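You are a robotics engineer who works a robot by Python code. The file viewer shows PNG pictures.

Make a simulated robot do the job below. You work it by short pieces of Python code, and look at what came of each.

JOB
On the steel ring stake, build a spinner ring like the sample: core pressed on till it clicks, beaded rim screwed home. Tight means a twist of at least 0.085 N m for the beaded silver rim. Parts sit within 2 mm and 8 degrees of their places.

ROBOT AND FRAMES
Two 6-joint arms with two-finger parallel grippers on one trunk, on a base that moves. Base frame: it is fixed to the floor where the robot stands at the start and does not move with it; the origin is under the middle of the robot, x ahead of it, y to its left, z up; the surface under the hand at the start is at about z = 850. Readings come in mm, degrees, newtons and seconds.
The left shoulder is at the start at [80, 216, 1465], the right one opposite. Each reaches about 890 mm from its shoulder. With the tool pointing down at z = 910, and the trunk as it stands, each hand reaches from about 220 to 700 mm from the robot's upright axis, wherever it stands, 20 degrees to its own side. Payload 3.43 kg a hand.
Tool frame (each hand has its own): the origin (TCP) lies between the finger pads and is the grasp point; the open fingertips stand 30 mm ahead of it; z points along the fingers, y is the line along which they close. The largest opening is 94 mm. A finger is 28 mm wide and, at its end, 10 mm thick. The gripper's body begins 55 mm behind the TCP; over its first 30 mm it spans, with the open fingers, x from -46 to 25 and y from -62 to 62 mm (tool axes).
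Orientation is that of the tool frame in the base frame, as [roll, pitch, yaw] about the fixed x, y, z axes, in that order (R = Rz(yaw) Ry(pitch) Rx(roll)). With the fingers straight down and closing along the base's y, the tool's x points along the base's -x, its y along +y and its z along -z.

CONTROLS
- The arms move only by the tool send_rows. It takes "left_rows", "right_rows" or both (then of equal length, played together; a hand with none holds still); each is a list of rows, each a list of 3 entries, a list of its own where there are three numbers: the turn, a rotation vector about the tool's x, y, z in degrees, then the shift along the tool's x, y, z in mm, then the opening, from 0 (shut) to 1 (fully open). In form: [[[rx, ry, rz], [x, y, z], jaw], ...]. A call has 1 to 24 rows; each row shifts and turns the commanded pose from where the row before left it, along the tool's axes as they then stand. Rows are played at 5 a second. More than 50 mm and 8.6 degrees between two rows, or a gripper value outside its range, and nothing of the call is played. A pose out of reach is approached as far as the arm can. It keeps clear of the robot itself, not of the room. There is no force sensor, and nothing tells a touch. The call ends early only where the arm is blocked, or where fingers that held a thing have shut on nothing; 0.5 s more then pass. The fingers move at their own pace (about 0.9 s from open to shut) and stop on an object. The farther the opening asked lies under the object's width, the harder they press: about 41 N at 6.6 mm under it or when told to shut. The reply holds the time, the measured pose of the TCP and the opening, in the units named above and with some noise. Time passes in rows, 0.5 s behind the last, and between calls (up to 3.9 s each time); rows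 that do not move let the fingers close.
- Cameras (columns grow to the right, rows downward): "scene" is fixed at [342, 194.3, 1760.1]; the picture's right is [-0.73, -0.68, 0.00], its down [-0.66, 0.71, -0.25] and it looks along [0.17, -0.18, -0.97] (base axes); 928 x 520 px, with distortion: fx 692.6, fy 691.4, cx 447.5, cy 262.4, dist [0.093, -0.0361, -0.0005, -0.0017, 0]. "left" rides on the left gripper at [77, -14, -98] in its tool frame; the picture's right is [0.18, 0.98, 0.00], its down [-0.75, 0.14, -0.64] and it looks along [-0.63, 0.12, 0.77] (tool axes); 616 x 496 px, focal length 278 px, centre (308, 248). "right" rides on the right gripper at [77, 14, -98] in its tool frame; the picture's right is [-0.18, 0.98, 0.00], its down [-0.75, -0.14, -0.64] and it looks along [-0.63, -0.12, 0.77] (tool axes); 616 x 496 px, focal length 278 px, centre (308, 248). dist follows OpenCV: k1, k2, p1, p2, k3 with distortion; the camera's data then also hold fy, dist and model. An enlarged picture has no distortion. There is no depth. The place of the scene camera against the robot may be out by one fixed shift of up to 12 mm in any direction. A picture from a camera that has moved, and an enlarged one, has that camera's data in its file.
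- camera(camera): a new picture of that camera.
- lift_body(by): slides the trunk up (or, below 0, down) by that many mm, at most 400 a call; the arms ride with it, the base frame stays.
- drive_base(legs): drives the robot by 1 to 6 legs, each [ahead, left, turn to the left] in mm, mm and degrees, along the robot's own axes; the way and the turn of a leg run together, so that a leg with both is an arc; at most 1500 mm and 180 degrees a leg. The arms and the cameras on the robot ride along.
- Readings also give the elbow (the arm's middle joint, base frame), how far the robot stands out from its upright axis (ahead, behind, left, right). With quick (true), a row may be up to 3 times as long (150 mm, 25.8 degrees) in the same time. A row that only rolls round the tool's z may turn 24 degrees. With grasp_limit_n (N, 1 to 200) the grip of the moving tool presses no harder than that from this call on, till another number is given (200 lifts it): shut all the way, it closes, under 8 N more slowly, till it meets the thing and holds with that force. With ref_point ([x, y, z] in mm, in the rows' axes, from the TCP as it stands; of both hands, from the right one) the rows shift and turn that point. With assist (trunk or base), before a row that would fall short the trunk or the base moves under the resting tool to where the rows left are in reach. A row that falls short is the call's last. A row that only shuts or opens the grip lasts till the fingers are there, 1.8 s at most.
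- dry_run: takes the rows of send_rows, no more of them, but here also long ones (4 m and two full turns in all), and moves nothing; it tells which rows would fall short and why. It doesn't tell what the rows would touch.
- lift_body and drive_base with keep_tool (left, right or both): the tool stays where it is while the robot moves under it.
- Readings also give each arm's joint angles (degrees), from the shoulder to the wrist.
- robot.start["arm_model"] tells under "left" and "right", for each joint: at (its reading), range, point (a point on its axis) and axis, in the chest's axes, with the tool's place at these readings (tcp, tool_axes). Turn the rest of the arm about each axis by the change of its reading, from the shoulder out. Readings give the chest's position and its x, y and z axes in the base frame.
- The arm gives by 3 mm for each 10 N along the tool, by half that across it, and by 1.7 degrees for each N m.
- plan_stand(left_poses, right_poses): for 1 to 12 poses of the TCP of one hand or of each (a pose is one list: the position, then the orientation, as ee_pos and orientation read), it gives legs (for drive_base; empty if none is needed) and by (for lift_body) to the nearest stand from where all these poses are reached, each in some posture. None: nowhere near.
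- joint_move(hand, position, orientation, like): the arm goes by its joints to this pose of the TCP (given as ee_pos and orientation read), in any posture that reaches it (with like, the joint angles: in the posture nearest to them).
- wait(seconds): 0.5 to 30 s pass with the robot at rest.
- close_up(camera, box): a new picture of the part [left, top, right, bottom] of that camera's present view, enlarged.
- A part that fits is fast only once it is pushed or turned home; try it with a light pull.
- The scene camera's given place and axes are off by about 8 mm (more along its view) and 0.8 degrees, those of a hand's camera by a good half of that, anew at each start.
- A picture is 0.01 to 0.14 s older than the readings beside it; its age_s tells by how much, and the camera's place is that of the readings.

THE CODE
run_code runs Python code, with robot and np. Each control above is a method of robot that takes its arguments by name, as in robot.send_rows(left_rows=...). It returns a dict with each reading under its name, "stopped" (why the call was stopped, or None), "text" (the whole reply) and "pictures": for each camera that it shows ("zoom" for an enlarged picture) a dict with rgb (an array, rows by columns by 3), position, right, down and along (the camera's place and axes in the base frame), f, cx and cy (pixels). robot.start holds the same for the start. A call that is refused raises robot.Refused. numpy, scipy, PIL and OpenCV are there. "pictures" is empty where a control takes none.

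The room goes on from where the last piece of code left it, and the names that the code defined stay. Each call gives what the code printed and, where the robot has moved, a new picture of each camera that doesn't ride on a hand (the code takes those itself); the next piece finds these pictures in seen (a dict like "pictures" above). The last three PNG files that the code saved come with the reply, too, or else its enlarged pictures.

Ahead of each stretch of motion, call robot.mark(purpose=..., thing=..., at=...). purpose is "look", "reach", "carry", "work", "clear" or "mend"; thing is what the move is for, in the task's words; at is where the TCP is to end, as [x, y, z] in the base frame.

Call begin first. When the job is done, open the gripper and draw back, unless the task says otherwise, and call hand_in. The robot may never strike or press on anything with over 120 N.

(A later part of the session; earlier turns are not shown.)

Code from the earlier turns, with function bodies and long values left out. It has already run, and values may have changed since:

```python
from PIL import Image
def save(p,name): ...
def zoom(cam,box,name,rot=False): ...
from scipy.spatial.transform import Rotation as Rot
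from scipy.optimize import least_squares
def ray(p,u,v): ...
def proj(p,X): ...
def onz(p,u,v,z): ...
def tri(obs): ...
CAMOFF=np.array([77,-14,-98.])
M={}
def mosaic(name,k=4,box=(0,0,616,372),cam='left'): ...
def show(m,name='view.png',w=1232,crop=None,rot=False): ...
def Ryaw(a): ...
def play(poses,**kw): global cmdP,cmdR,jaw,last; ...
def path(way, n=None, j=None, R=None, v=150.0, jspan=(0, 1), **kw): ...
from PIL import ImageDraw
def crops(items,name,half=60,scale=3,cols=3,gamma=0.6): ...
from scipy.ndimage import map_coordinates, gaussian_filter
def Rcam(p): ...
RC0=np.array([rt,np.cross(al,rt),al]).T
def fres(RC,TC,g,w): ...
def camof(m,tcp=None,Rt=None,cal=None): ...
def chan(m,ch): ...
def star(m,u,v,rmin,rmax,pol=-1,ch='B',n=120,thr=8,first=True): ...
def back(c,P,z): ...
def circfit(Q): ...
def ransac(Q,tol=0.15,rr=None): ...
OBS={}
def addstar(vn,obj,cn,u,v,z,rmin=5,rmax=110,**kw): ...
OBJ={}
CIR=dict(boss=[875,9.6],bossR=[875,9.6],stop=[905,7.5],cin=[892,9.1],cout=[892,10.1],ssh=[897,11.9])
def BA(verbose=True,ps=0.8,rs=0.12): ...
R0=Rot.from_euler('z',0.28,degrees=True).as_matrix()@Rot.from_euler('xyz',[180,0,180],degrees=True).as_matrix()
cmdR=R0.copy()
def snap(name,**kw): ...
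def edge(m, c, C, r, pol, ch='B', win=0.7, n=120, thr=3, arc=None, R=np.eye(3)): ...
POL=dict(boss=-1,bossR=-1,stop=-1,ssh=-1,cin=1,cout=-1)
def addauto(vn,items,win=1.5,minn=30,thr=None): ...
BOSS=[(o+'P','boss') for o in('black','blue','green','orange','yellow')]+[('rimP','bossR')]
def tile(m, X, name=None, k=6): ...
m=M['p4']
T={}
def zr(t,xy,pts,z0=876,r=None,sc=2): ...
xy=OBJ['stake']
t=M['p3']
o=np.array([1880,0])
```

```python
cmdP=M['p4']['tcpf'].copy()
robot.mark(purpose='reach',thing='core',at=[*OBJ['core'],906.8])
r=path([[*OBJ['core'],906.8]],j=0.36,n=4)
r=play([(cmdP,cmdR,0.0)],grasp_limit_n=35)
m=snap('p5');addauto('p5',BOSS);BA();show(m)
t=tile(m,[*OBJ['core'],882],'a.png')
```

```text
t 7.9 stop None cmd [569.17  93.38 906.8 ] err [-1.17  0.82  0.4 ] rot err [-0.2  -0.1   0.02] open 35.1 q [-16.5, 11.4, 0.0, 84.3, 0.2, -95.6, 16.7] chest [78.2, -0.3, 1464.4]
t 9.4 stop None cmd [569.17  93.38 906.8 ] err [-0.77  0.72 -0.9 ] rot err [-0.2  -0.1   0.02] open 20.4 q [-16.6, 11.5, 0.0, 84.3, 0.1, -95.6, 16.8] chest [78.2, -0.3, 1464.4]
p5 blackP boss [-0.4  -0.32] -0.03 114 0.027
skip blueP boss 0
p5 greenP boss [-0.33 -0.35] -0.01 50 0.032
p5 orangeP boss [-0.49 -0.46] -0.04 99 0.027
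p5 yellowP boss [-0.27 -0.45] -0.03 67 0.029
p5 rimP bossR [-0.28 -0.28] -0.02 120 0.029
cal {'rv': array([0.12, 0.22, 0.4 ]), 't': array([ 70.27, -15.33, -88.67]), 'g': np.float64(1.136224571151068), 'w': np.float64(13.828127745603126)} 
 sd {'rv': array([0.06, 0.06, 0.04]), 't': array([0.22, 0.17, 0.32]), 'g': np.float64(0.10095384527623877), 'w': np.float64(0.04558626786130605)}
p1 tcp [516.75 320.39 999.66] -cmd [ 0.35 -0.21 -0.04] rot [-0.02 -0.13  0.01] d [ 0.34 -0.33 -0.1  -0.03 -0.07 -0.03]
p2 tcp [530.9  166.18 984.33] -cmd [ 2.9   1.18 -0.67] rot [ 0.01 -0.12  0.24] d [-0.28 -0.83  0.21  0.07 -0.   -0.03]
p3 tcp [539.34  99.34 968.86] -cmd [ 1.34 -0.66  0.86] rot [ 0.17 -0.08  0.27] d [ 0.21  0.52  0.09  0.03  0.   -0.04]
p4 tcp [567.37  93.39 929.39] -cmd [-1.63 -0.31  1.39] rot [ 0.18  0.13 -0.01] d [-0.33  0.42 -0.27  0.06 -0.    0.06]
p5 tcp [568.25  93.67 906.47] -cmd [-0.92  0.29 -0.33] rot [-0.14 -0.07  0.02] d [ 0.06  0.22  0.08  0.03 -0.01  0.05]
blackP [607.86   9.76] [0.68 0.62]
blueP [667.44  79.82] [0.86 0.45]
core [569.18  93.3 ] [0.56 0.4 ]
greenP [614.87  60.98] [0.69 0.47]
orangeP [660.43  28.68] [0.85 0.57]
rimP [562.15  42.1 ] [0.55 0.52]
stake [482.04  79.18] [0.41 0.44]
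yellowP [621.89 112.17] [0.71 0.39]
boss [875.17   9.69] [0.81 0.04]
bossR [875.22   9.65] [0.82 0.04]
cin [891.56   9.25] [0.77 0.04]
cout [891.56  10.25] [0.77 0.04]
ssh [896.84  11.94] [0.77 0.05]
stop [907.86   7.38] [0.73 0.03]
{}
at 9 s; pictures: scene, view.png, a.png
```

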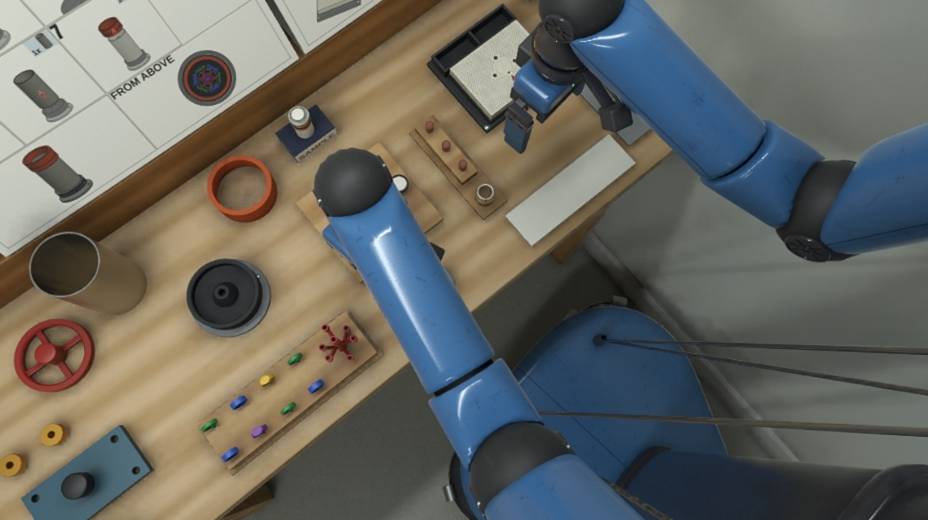

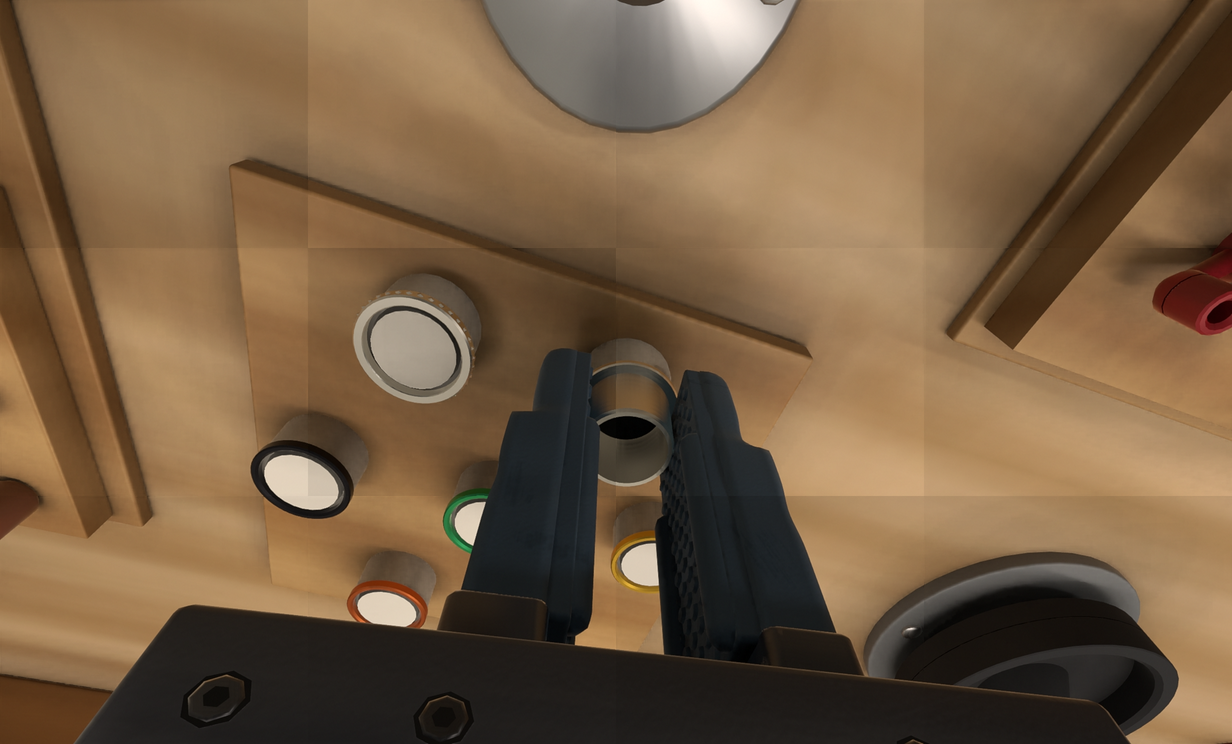

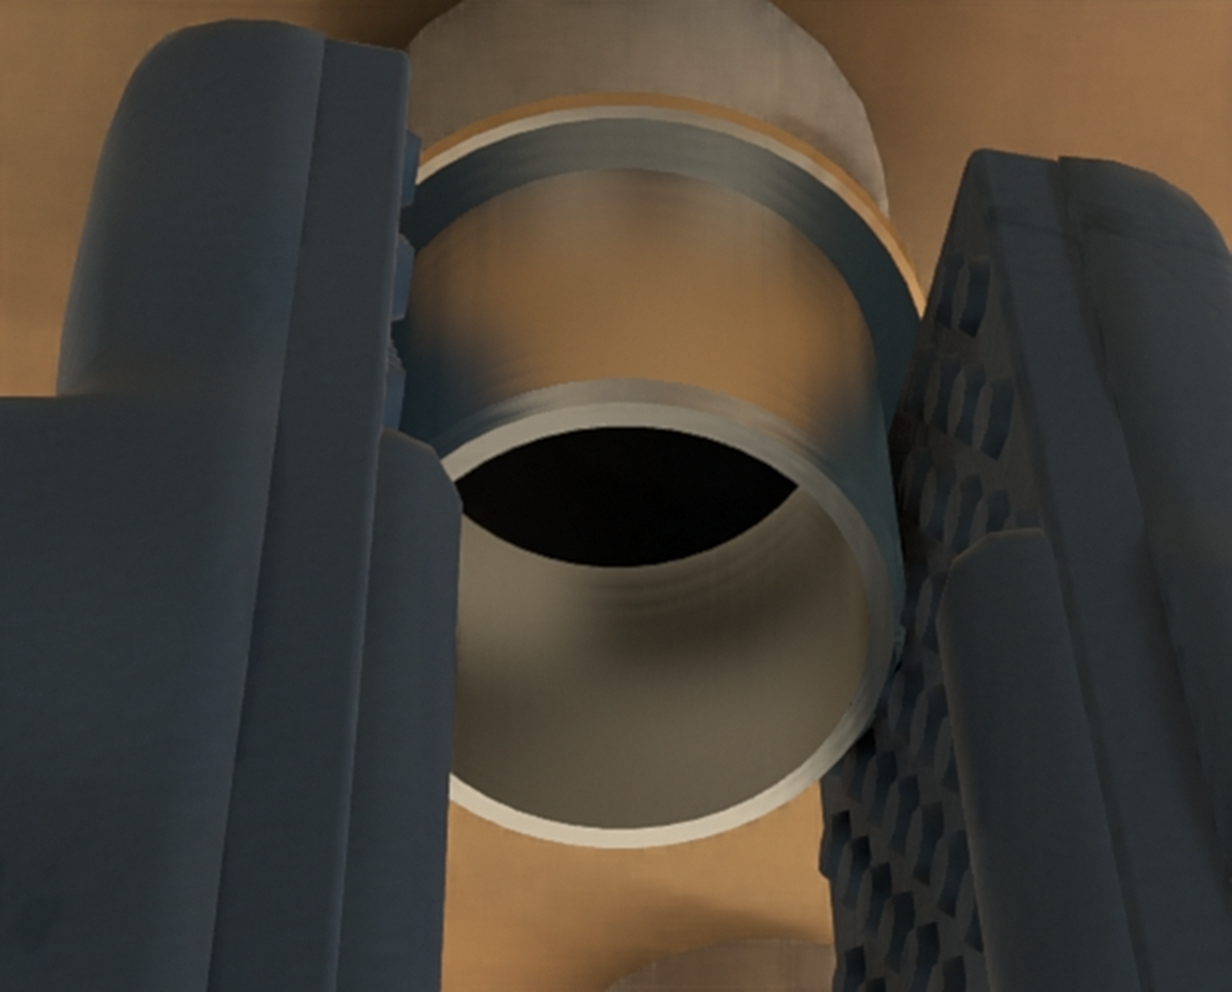

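```python
def fitc(t,xy,z,r,pol,ch='B',win=0.7,thr=3,arc=None,tol=0.1,fixr=False):
    c=camof(t);P=edge(t,c,[*xy,z],r,pol,ch=ch,win=win,thr=thr,arc=arc,n=180)
    cc,rr,ok,sd=ransac(back(c,P,z),tol=tol,rr=(r-.35,r+.35));P=P[ok]
    if fixr:
        s=least_squares(lambda x:np.linalg.norm(back(c,P,z)[:,:2]-x,axis=1)-r,cc);cc=s.x
    return cc,rr,len(P),sd,P
def intool(m,X): return m.get('Rtf',m['Rt']).T@(np.asarray(X)-m['tcpf'])
for cn in('cin','cout'):
    cc,rr,n,sd,P=fitc(t,OBJ['core'],*CIR[cn],POL[cn]);print(cn,cc,rr,n,sd,intool(m,[*cc,CIR[cn][0]]))
held=intool(m,[*cc,CIR['cin'][0]])
tgt=np.r_[OBJ['stake']-(cmdR@held)[:2],948.0]
cmdP=(cmdP+m['tcpf'])/2
robot.mark(purpose='carry',thing='core',at=[tgt[0],tgt[1],930.3])
r=path([[cmdP[0],cmdP[1],962],[tgt[0]+6,tgt[1],962],tgt],j=0,v=110)
m=snap('p6');show(m)
t=tile(m,[*OBJ['stake'],912],'a.png',k=4)
```

```text
cin [569.3  93.5] 9.28025842616178 117 0.01803773005199407 [-1.03 -0.13 14.91]
cout [569.29  93.49] 10.270344487611846 108 0.023821146755317924 [-1.03 -0.15 14.91]
t 11.5 stop None cmd [481.01  79.33 948.  ] err [-0.71  0.77 -1.1 ] rot err [-0.2  -0.    0.02] open 20.3 q [-22.8, -0.5, 0.0, 106.1, 0.1, -105.4, 23.0] chest [78.3, -0.3, 1464.4]
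at 11 s; pictures: scene, view.png, a.png
```

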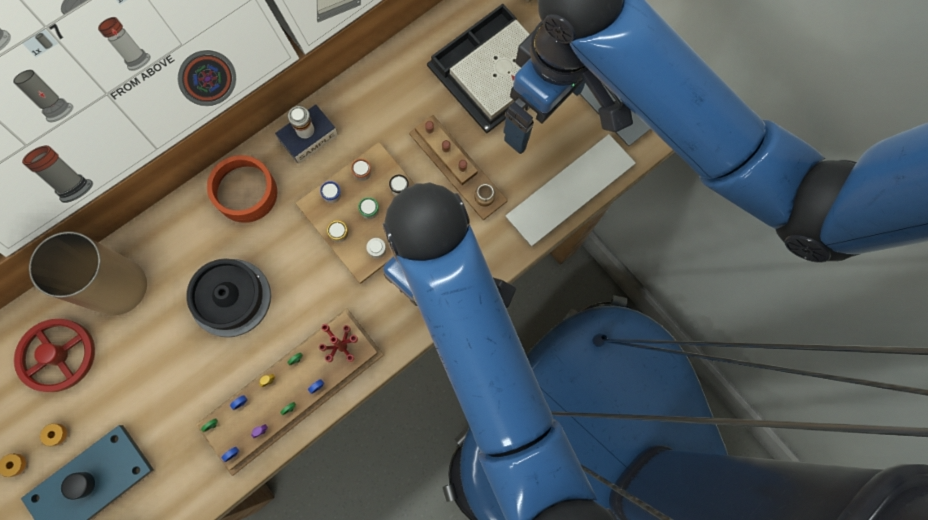

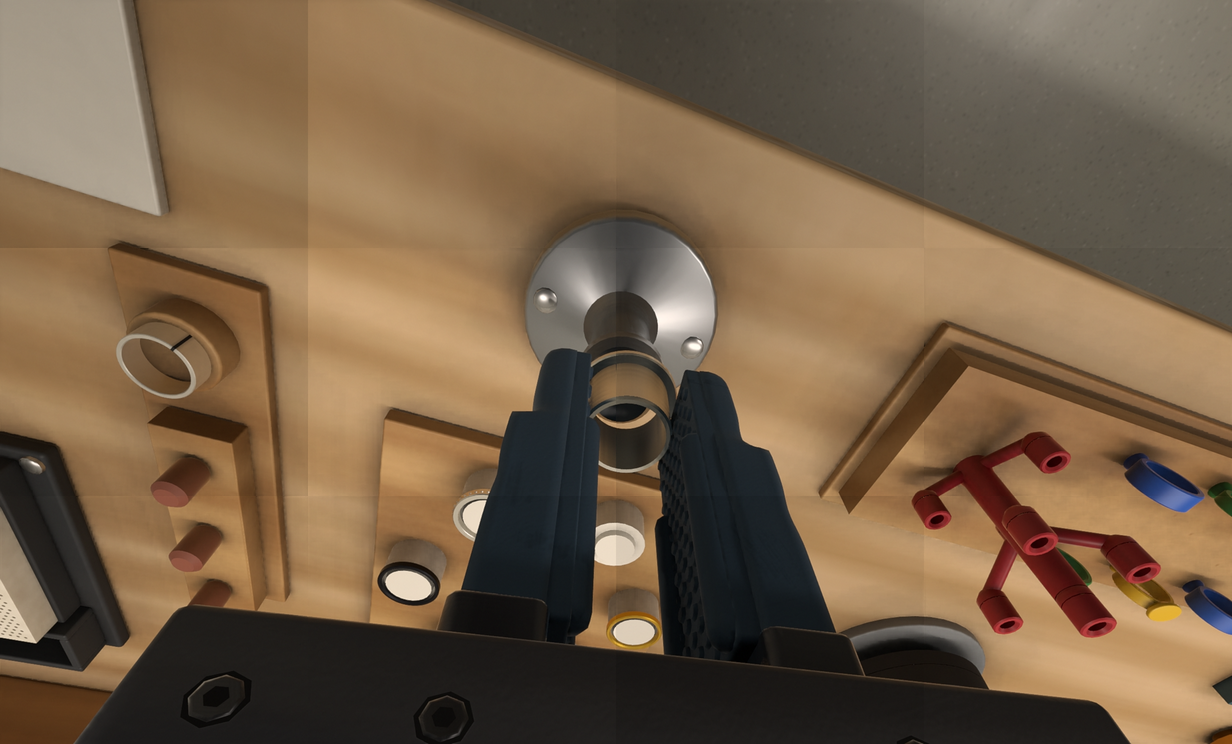

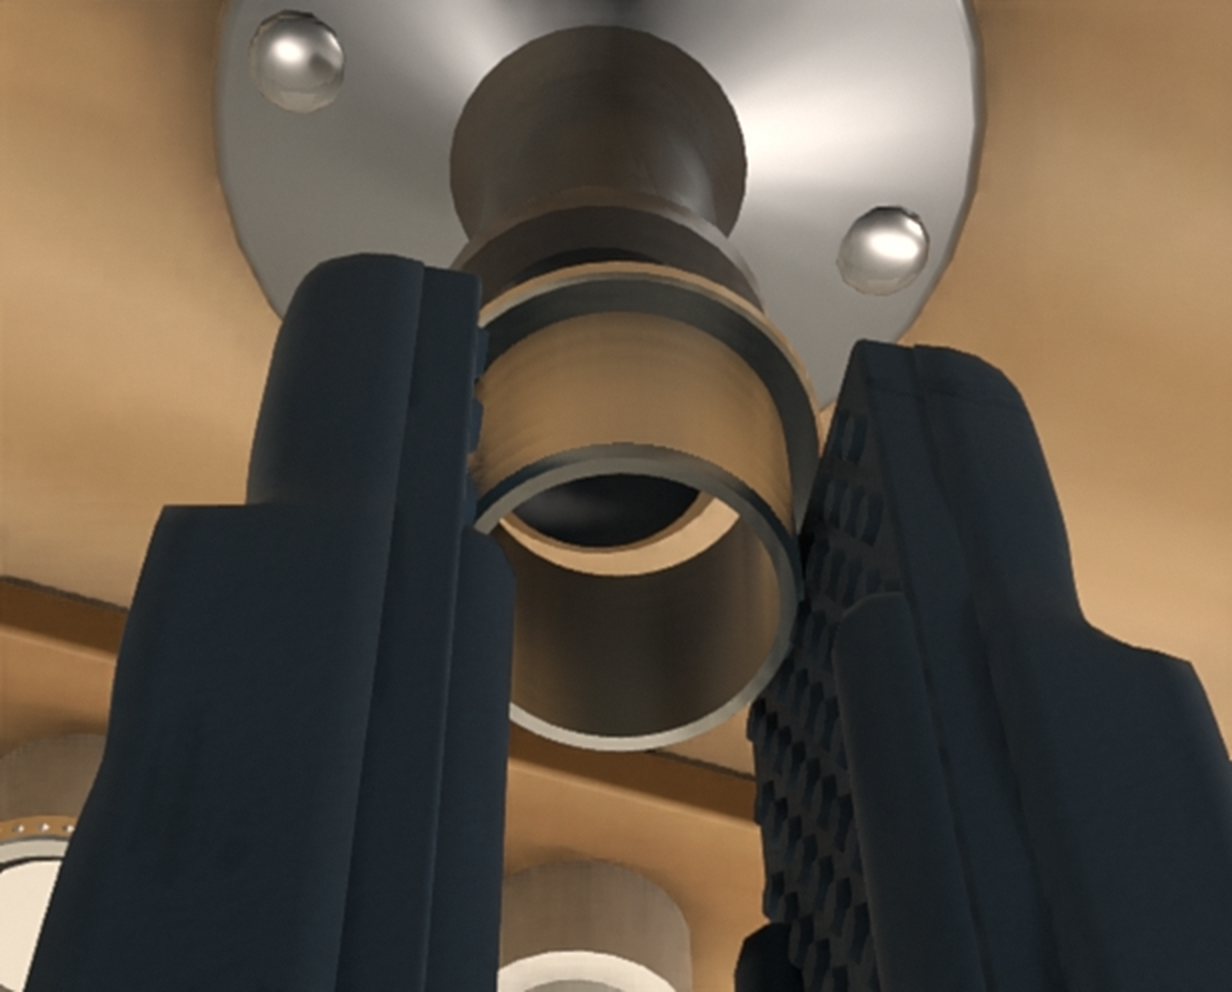

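```python
addauto('p6',[('blackP','boss'),('yellowP','boss'),('rimP','bossR')]);BA()
t=tile(m,[*OBJ['stake'],916],'a.png',k=6);T['h6']=t
crops([(M['p5'],1260,840),(M['p6'],1260,840)],'b.png',half=170,scale=2,cols=2,gamma=0.7)
```

```text
p6 blackP boss [-0.42 -0.98] 0.02 118 0.043
p6 yellowP boss [-0.72 -1.01] 0.02 106 0.045
p6 rimP bossR [-0.49 -1.05] -0.0 49 0.027
cal {'rv': array([0.12, 0.24, 0.4 ]), 't': array([ 70.23, -15.34, -88.69]), 'g': np.float64(1.1375165537956757), 'w': np.float64(13.826117454950099)} 
 sd {'rv': array([0.05, 0.06, 0.04]), 't': array([0.22, 0.16, 0.32]), 'g': np.float64(0.1009317201021332), 'w': np.float64(0.04548990428287786)}
p1 tcp [516.56 320.49 999.7 ] -cmd [ 0.16 -0.11 -0.  ] rot [-0.03 -0.14  0.02] d [ 0.15 -0.23 -0.07 -0.04 -0.08 -0.02]
p2 tcp [530.78 165.95 984.31] -cmd [ 2.78  0.95 -0.69] rot [ 0.02 -0.13  0.27] d [-0.4  -1.07  0.18  0.08 -0.02 -0.01]
p3 tcp [539.26  99.1  968.81] -cmd [ 1.26 -0.9   0.81] rot [ 0.15 -0.1   0.28] d [ 0.13  0.28  0.03  0.01 -0.01 -0.03]
p4 tcp [567.32  93.14 929.29] -cmd [-1.68 -0.56  1.29] rot [0.16 0.11 0.  ] d [-0.37  0.17 -0.38  0.04 -0.02  0.07]
p5 tcp [568.22  93.4  906.33] -cmd [-0.95  0.02 -0.47] rot [-0.15 -0.08  0.03] d [ 0.03 -0.05 -0.06  0.02 -0.02  0.06]
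p6 tcp [481.06  80.43 946.3 ] -cmd [ 0.05  1.1  -1.7 ] rot [-0.15  0.04 -0.  ] d [ 0.46  0.89  0.29  0.05  0.07 -0.06]
blackP [608.02   9.4 ] [0.66 0.54]
blueP [667.66  79.57] [0.83 0.4 ]
core [569.19  93.05] [0.54 0.35]
greenP [615.03  60.69] [0.67 0.41]
orangeP [660.65  28.36] [0.81 0.5 ]
rimP [562.16  41.81] [0.53 0.45]
stake [481.98  78.91] [0.39 0.38]
yellowP [622.03 111.96] [0.69 0.35]
boss [874.85   9.7 ] [0.75 0.04]
bossR [875.05   9.66] [0.75 0.04]
cin [891.38   9.26] [0.71 0.04]
cout [891.38  10.26] [0.71 0.04]
ssh [896.76  11.95] [0.71 0.05]
stop [907.78   7.38] [0.67 0.03]
{}
at 11 s; pictures: a.png, b.png
```

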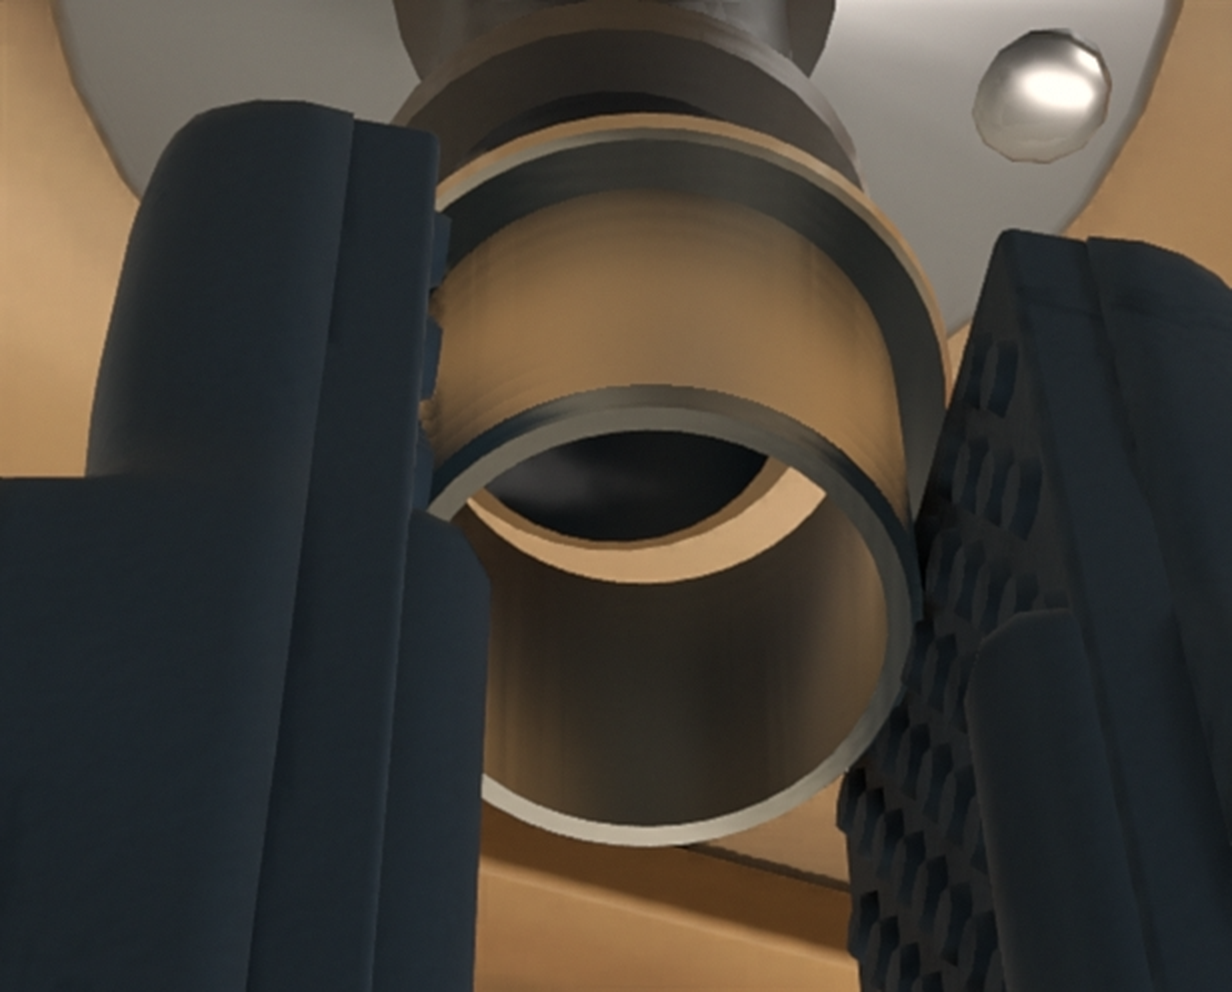

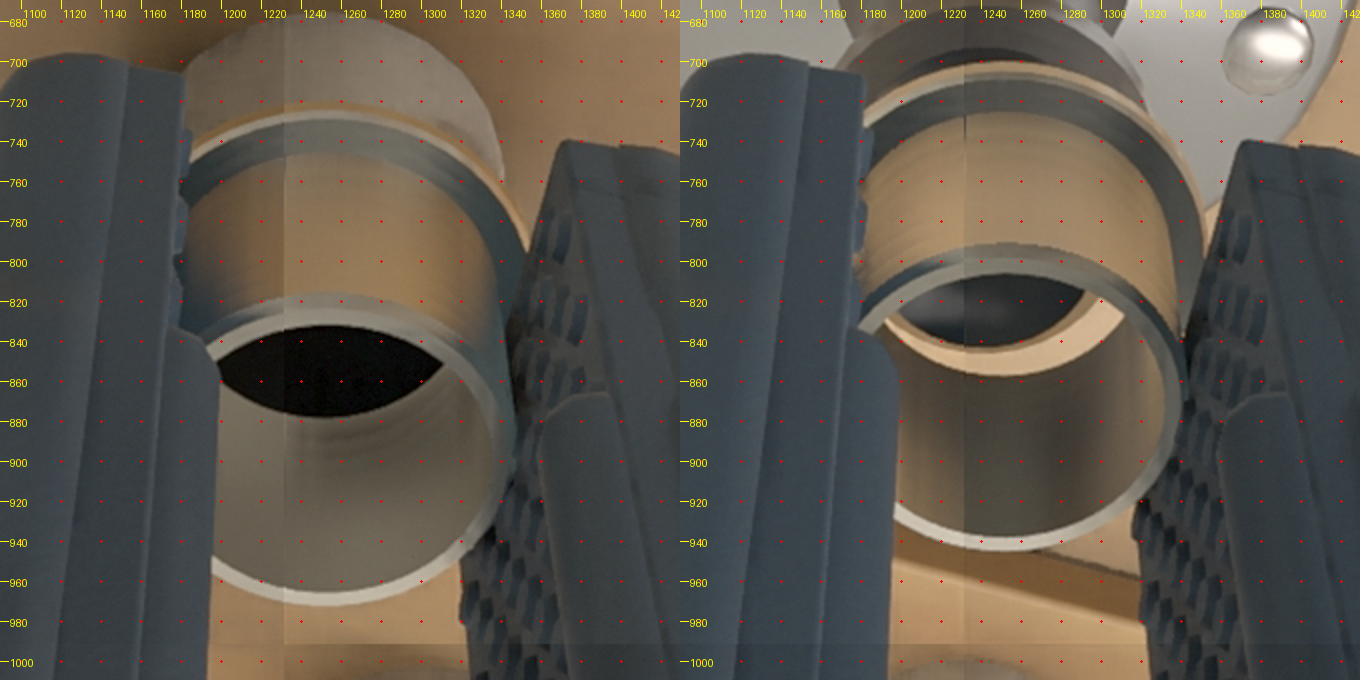

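```python
def toolcam(t): return camof(t,np.zeros(3),np.diag([-1.,1,-1]))   # frame at the TCP, axes like the base's (z up)
def fitpart(t,c,X0,circles,wins=(1.0,0.5,0.3),tilt=True,name=None,sc=2):
    x=np.r_[X0,0,0].astype(float)
    def plane(x): return Rot.from_rotvec([x[3],x[4],0],degrees=True).as_matrix()
    for w in wins:
        R=plane(x)
        E=[(dz,r,edge(t,c,x[:3]+R@[0,0,dz],r,pol,ch=ch,win=w,arc=arc,thr=2,R=R,n=80)) for dz,r,pol,ch,arc in circles]
        def f(x,det=False):
            R=plane(x);out=[]
            cl=dict(c);cl['position']=R.T@(c['position']-x[:3])
            for q in('right','down','along'): cl[q]=R.T@c[q]
            for dz,r,P in E:
                out.append(np.linalg.norm(back(cl,P,dz)[:,:2],axis=1)-r if len(P) else np.zeros(0))
            if det: return out
            return np.concatenate(out+[x[3:]*(0.003 if tilt else 100)])
        x=least_squares(f,x,loss='cauchy',f_scale=0.05 if w<0.6 else 0.15).x
    info=[(len(e),round(float(np.median(e)),2),int((abs(e-np.median(e))<0.08).sum())) if len(e) else None for e in f(x,True)]
    if name:
        im=Image.fromarray((255*(t['rgb']/255.)**0.7).astype(np.uint8));u0=v0=0
        if im.size[0]>700:
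            u0,v0=(proj(c,x[:3])-[205,190]).astype(int);im=im.crop((u0,v0,u0+410,v0+330));sc=3
        im=im.resize((im.size[0]*sc,im.size[1]*sc),Image.BICUBIC);d=ImageDraw.Draw(im);R=plane(x)
        for dz,r,P in E:
            a=np.radians(np.arange(0,360,5));uv=(proj(c,x[:3]+np.c_[r*np.cos(a),r*np.sin(a),dz+0*a]@R.T)-[u0,v0]+.5)*sc-.5
            for u,v in uv: d.ellipse([u-1,v-1,u+1,v+1],fill='lime')
        im.save(name)
    return x,info
CORE=[(0,9.27,1,'B',(-40,230)),(0,10.27,-1,'B',(-40,40)),(-16.85,12.8,1,'L',(100,215)),(-16.8,10.75,-1,'RB',(110,225)),(-18.35,9.27,0,'L',(-35,50))]
print(fitpart(M['p5'],toolcam(M['p5']),[1.03,-.14,-14.9],CORE,name='b.png'))
for z0 in(-19.5,-20.5):
    print(fitpart(t,toolcam(t),[1.03,-.14,z0],CORE,name='a.png'))
```

```text
(array([  0.84,  -0.18, -14.63,   0.14,   0.32]), [(72, -0.0, 72), (67, -0.0, 67), (72, 0.06, 67), (77, -0.02, 77), (75, 0.0, 75)])
(array([  0.84,  -0.2 , -20.12,   0.22,  -0.25]), [(61, -0.02, 44), (71, 0.0, 71), (78, 0.06, 78), (80, -0.02, 79), (80, 0.0, 80)])
(array([  0.84,  -0.2 , -20.12,   0.22,  -0.25]), [(61, -0.02, 45), (71, 0.0, 71), (78, 0.05, 78), (80, -0.03, 78), (80, 0.0, 80)])
at 11 s; pictures: b.png, a.png
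```

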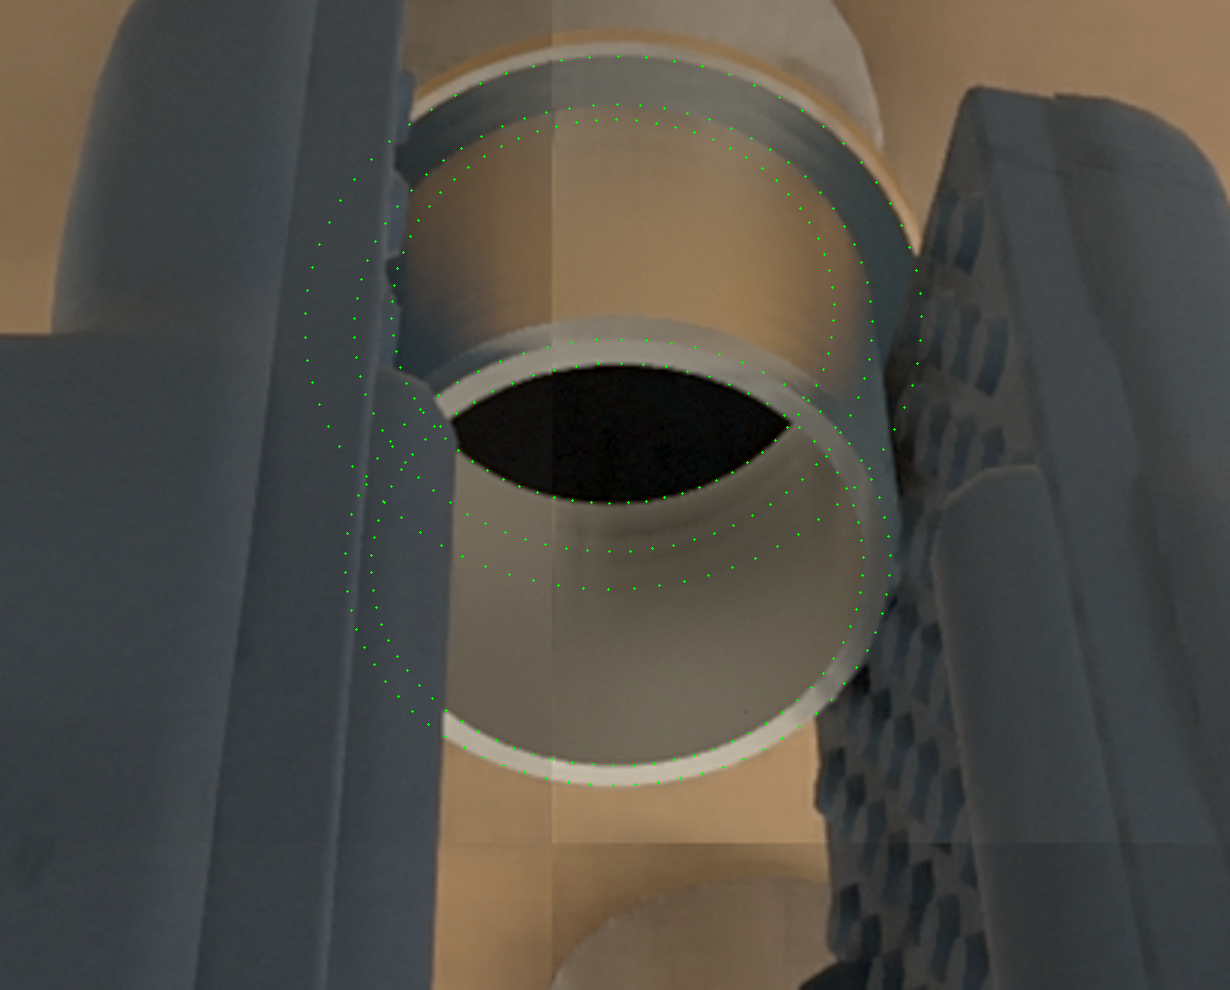

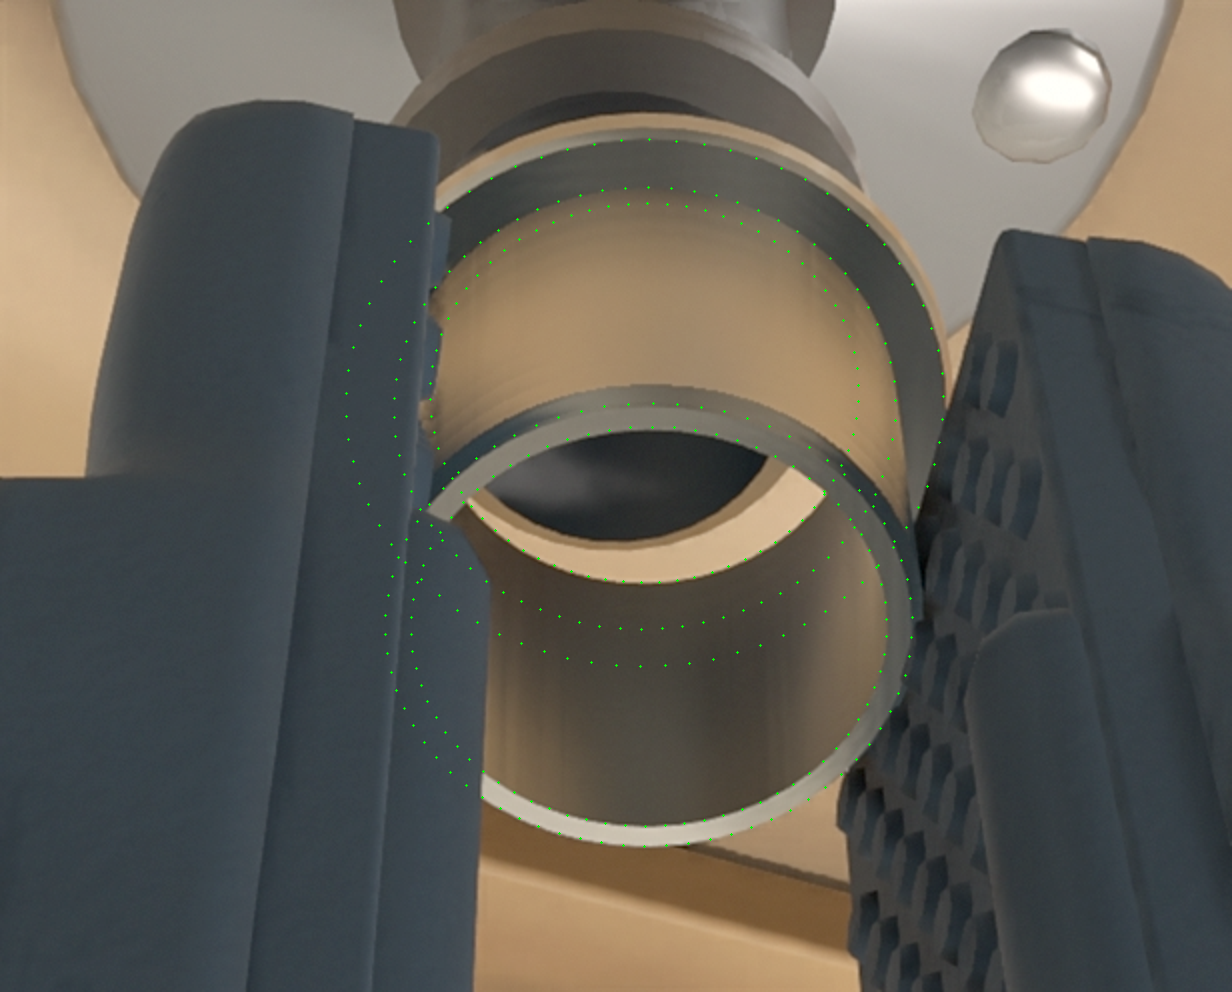

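```python
print(zr(M['p2'],OBJ['stake'],np.array([960,0])+np.array([(470,59),(678,320),(560,462),(620,160)]),z0=860))
CIR['sfl']=list(zr(M['p2'],OBJ['stake'],np.array([960,0])+np.array([(470,59),(678,320),(560,462),(620,160)]),z0=860)[0]);POL['sfl']=1
def addarc(vn,obj,cn,pol,ch,arc,win=0.8,thr=2):
    m=M[vn];z,r=CIR[cn];c=camof(m);xy=OBJ[obj]
    for w in(win,0.3):
        P=edge(m,c,[*xy,z],r,pol,ch=ch,win=w,thr=thr,arc=arc,n=100);Q=back(c,P,z)[:,:2]
        s=least_squares(lambda x:np.linalg.norm(Q-x,axis=1)-r,xy,loss='cauchy',f_scale=0.06);xy=s.x
    ok=abs(s.fun)<0.15;OBS[(vn,obj,cn)]=P[ok];print(vn,obj,cn,xy-OBJ[obj],ok.sum(),len(ok),s.fun[ok].std().round(3))
addarc('p2','stake','sfl',1,'L',(10,190))
addarc('p6','stake','sfl',1,'L',(65,300),win=1.2)
addarc('p6','stake','ssh',1,'L',(115,225))
addarc('p6','stake','stop',1,'R',(-45,60))
BA()
c=camof(m);t.update(tcpf=m['tcpf'],Rtf=m['Rtf'])
x,info=fitpart(t,camof(t),m['tcpf']+[.84,-.2,-20.1],CORE);print(x,info,'bottom - stake',x[:3]+Rot.from_rotvec([x[3],x[4],0],degrees=True).apply([0,0,-18.4])-[*OBJ['stake'],CIR['stop'][0]])
```

```text
(array([864.24,  11.84]), array([ 0.16,  0.17, -0.12, -0.22]))
p2 stake sfl [-0.15  0.14] 100 100 0.025
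p6 stake sfl [-0.24  0.03] 96 96 0.026
p6 stake ssh [0.11 0.06] 95 95 0.024
p6 stake stop [-0.03  0.03] 91 91 0.025
cal {'rv': array([0.13, 0.16, 0.41]), 't': array([ 70.4 , -15.31, -88.59]), 'g': np.float64(1.1336733677003012), 'w': np.float64(13.835250098343549)} 
 sd {'rv': array([0.05, 0.05, 0.04]), 't': array([0.21, 0.15, 0.32]), 'g': np.float64(0.10089500389283836), 'w': np.float64(0.04545311665137616)}
p1 tcp [516.44 320.4  999.8 ] -cmd [ 0.04 -0.2   0.1 ] rot [-0.03 -0.1   0.06] d [ 0.03 -0.31  0.03 -0.04 -0.04  0.02]
p2 tcp [530.74 165.86 984.2 ] -cmd [ 2.74  0.86 -0.8 ] rot [ 0.04 -0.17  0.27] d [-0.44 -1.16  0.08  0.1  -0.06 -0.01]
p3 tcp [539.25  99.15 968.78] -cmd [ 1.25 -0.85  0.78] rot [ 0.15 -0.11  0.26] d [ 0.13  0.34  0.01  0.01 -0.02 -0.05]
p4 tcp [567.35  93.19 929.34] -cmd [-1.65 -0.51  1.34] rot [ 0.15  0.11 -0.02] d [-0.34  0.22 -0.33  0.03 -0.02  0.06]
p5 tcp [568.29  93.43 906.38] -cmd [-0.88  0.05 -0.42] rot [-0.16 -0.09  0.01] d [ 0.1  -0.02 -0.01  0.02 -0.03  0.04]
p6 tcp [481.13  80.47 946.22] -cmd [ 0.12  1.14 -1.78] rot [-0.15  0.04 -0.  ] d [ 0.53  0.93  0.21  0.05  0.07 -0.06]
blackP [607.99   9.46] [0.66 0.54]
blueP [667.7   79.56] [0.83 0.39]
core [569.14  93.08] [0.54 0.35]
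greenP [615.02  60.71] [0.67 0.41]
orangeP [660.69  28.35] [0.81 0.5 ]
rimP [562.17  41.87] [0.53 0.45]
stake [482.    78.98] [0.39 0.38]
yellowP [622.03 111.95] [0.69 0.35]
boss [875.06   9.71] [0.75 0.04]
bossR [875.2    9.66] [0.75 0.04]
cin [891.59   9.25] [0.7  0.04]
cout [891.59  10.25] [0.7  0.04]
sfl [863.96  11.87] [0.79 0.05]
ssh [896.97  11.92] [0.69 0.04]
stop [907.8    7.37] [0.67 0.03]
{}
[481.93  80.22 926.11   0.05  -0.3 ] [(59, -0.02, 44), (71, 0.0, 70), (78, 0.05, 78), (80, -0.03, 76), (80, 0.0, 80)] bottom - stake [ 0.03  1.25 -0.09]
at 11 s; pictures: none, as the robot has not moved
```

```python
robot.mark(purpose='carry',thing='core',at=[481.1,79.2,935.4])
a=cmdP+[0,-1.25,0]
r=play([(a+[0,0,-dz],cmdR,0) for dz in (0.3,1.5,3.5,6,8.5,10.2,10.8)])
def locate(m,items=None,verbose=True):
    # pose of the hand from fixed features, the model being held
    E=[]
    items=items or [(o,cn,-1,'B',None,15) for o,cn in BOSS]+[('stake','sfl',1,'L',(90,270),2)]
    t0=(m['tcp']+m['read']['left_ee_pos'])/2;Rt0=Rot.concatenate([Rot.from_matrix(m['Rt']),Rot.from_euler('xyz',m['read']['left_orientation'],degrees=True)]).mean().as_matrix()
    pose=lambda d:(t0+d[:3],Rot.from_rotvec(d[3:],degrees=True).as_matrix()@Rt0);d=np.zeros(6)
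    for w in(1.6,0.7,0.3):
        c=camof(m,*pose(d));E=[]
        for o,cn,pol,ch,arc,thr in items:
            P=edge(m,c,[*OBJ[o],CIR[cn][0]],CIR[cn][1],pol,ch=ch,win=w,arc=arc,thr=thr)
            if len(P)>25:E.append((o,cn,P))
        def f(d,det=False):
            c=camof(m,*pose(d));out=[(np.linalg.norm(back(c,P,CIR[cn][0])[:,:2]-OBJ[o],axis=1)-CIR[cn][1]) for o,cn,P in E]
            if det: return out
            e=np.concatenate(out);sc=0.3 if w>1 else 0.1
            return np.r_[np.sign(e)*sc*np.sqrt(np.log1p((e/sc)**2))/0.12,d[:3]/0.8,d[3:]/0.08]
        d=least_squares(f,d).x
    m['tcpf'],m['Rtf']=pose(d);m['E']=E
    if verbose: print('hand',m['tcpf'],'-cmd',m['tcpf']-m['cmdP'],'rot',Rot.from_matrix(m['Rtf']@m['cmdR'].T).as_rotvec(degrees=True),[(o,len(e),round(float(np.median(abs(e))),2)) for (o,_,_),e in zip(E,f(d,True))])
m=snap('p7');locate(m)
t=tile(m,[*OBJ['stake'],905],k=6)
x,info=fitpart(t,camof(t),m['tcpf']+[.84,-.2,-20.1],CORE,name='a.png');print(x,info,'in hand',x[:3]-m['tcpf'],'bottom over shoulder',x[2]-18.4-CIR['ssh'][0])
```

```text
t 12.9 stop None cmd [481.01  78.08 937.2 ] err [ 0.39  0.32 -0.6 ] rot err [-0.1  -0.1   0.02] open 20.3 q [-23.1, -0.5, 0.0, 104.4, 0.1, -103.8, 23.3] chest [77.9, 0.1, 1464.4]
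hand [481.32  78.52 936.95] -cmd [ 0.31  0.45 -0.25] rot [-0.06  0.04  0.01] [('blackP', 113, 0.04), ('yellowP', 59, 0.04), ('rimP', 41, 0.02), ('stake', 110, 0.02)]
[482.27  78.31 916.68   0.26   0.11] [(75, -0.0, 75), (71, 0.0, 70), (78, 0.04, 78), (80, -0.05, 80), None] in hand [  0.95  -0.21 -20.27] bottom over shoulder 1.306871475943808
at 13 s; pictures: scene, a.png
```

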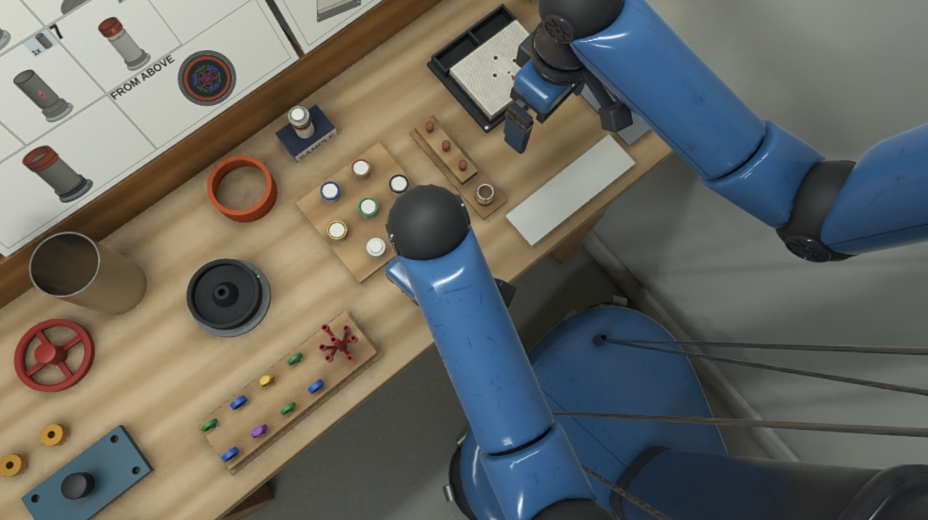

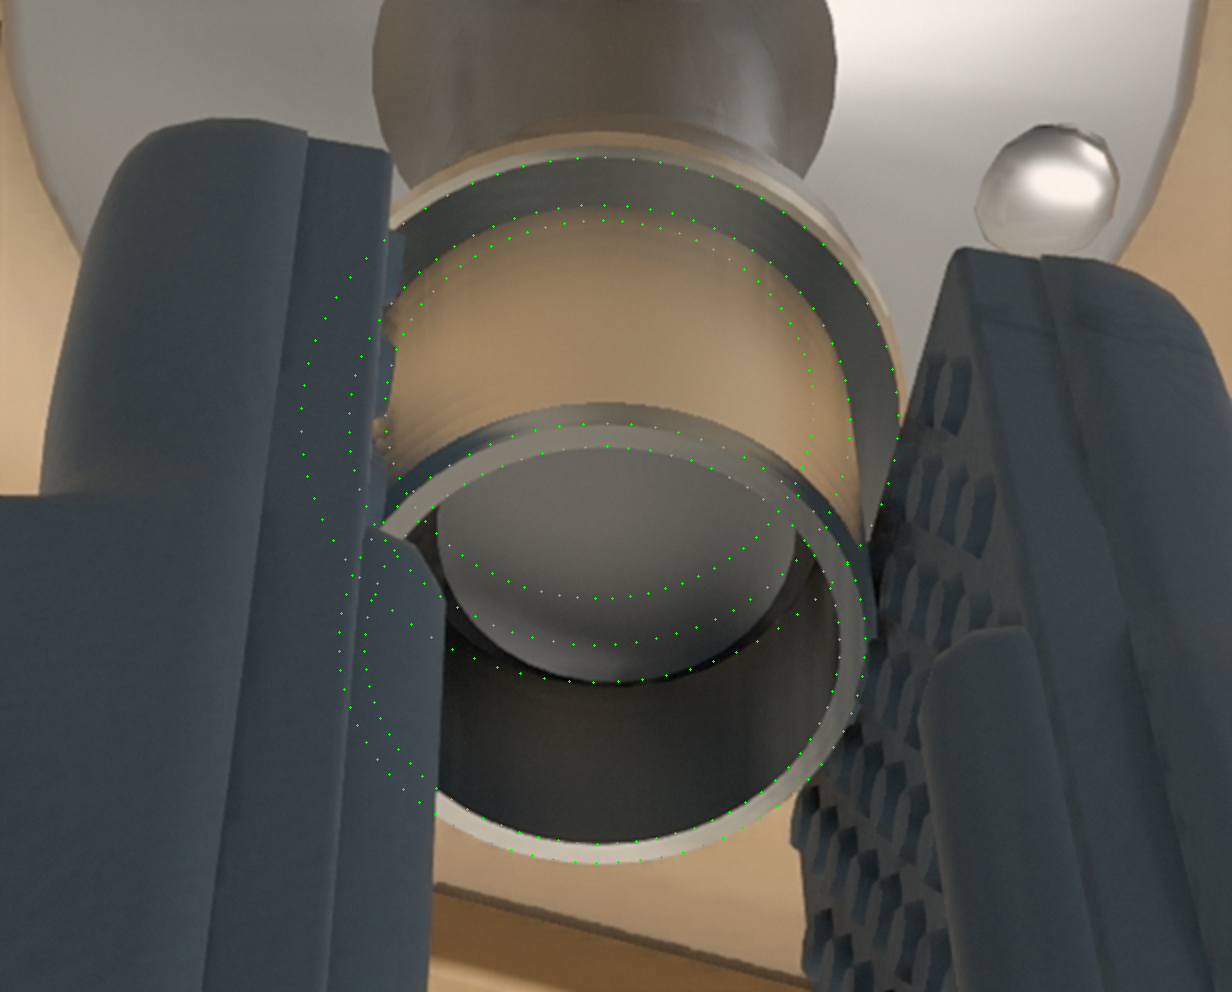

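```python
CORE2=CORE[:4]
def lookcore(name,z=None):
    m=snap(name);locate(m)
    t=tile(m,[*OBJ['stake'],905],k=6)
    best=None
    for z in ([z] if z else (914,915.4,917,919)):
        x,info=fitpart(t,camof(t),[*OBJ['stake'],z],CORE2);sc=sum(i[2] for i in info if i)
        if best is None or sc>best[0]: best=(sc,z)
    x,info=fitpart(t,camof(t),[*OBJ['stake'],best[1]],CORE2,name='a.png')
    print(x,info,'in hand',x[:3]-m['tcpf'],'off stake',x[:2]-OBJ['stake'],'bottom over shoulder',round(x[2]-18.4-CIR['ssh'][0],2))
    return m,t,x
robot.mark(purpose='work',thing='core',at=[481.1,79.1,935.4])
a=cmdP+[-0.1,0.5,0]
r=play([(a+[0,0,-dz],cmdR,0) for dz in (1.5,3.5,5.5,7,7.8)])
m,t,x=lookcore('p8')
```

```text
t 14.0 stop None cmd [480.91  78.58 929.4 ] err [-1.41 -0.08  5.8 ] rot err [-0.2  -0.2   0.02] open 20.4 q [-23.0, -0.6, 0.0, 104.1, 0.0, -103.3, 23.2] chest [75.8, 0.1, 1465.6]
hand [481.05  79.18 935.83] -cmd [0.14 0.61 6.43] rot [-0.11 -0.22  0.02] [('blackP', 116, 0.04), ('yellowP', 55, 0.04), ('rimP', 44, 0.02), ('stake', 117, 0.02)]
[482.09  78.96 915.63   0.23   0.09] [(77, -0.0, 77), (70, 0.0, 69), (77, 0.03, 77), (80, -0.05, 80)] in hand [  1.04  -0.23 -20.21] off stake [ 0.09 -0.03] bottom over shoulder 0.25
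at 14 s; pictures: scene, a.png
```

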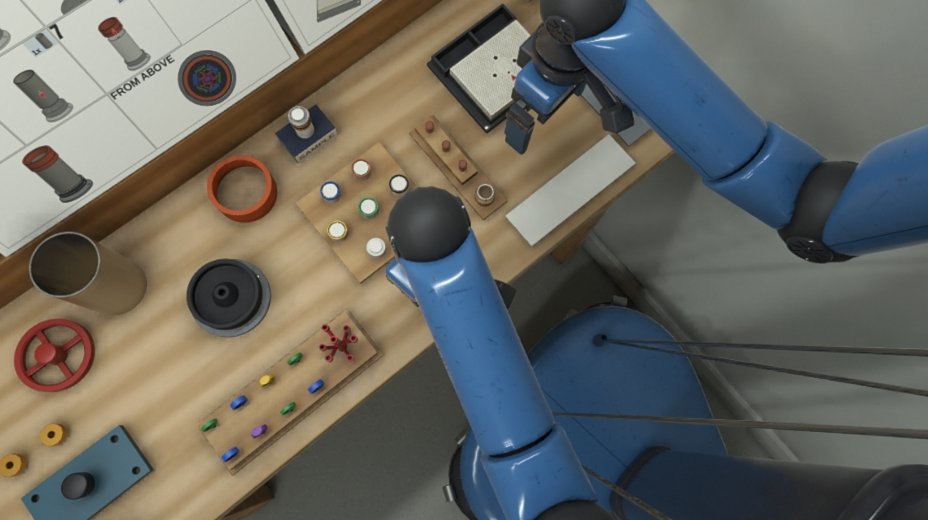

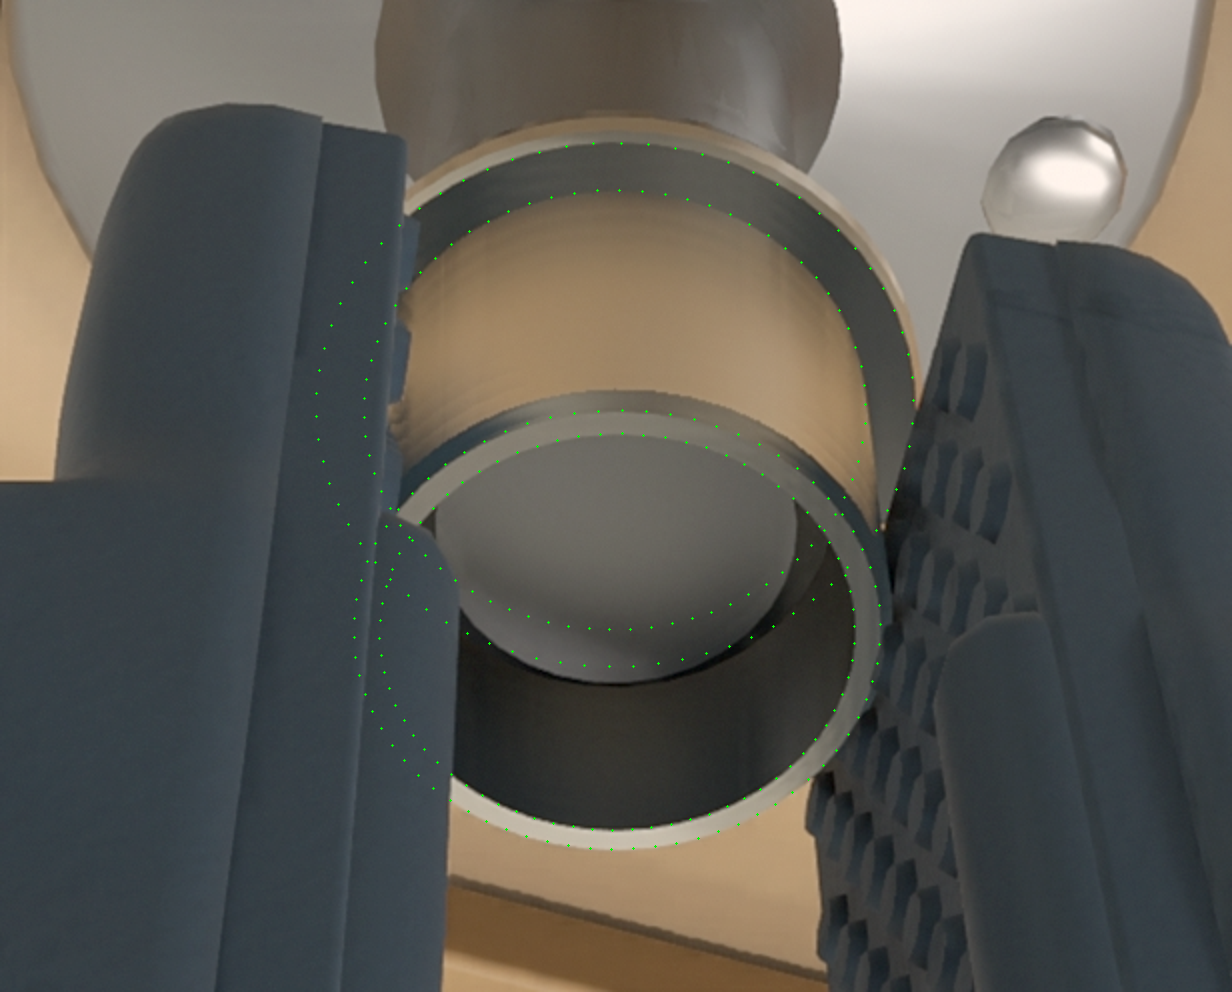

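```python
robot.mark(purpose='work',thing='core',at=[481.0,78.8,939.3])
r=path([[cmdP[0],cmdP[1],939.3]],n=4,j=0)
m,t,x=lookcore('p9')
```

```text
t 14.9 stop None cmd [480.91  78.58 939.3 ] err [-1.31 -0.08 -4.1 ] rot err [-0.2  -0.1  -0.08] open 20.3 q [-23.0, -0.7, 0.0, 104.5, 0.1, -103.6, 23.2] chest [78.8, -1.1, 1463.1]
hand [481.16  79.2  935.64] -cmd [ 0.25  0.63 -3.66] rot [-0.11 -0.02 -0.01] [('blackP', 113, 0.04), ('yellowP', 53, 0.04), ('rimP', 44, 0.02), ('stake', 115, 0.02)]
[482.1   78.96 915.62   0.23   0.09] [(77, -0.0, 77), (71, -0.0, 69), (77, 0.05, 77), (80, -0.05, 80)] in hand [  0.93  -0.24 -20.03] off stake [ 0.1  -0.02] bottom over shoulder 0.24
at 15 s; pictures: scene, a.png
```

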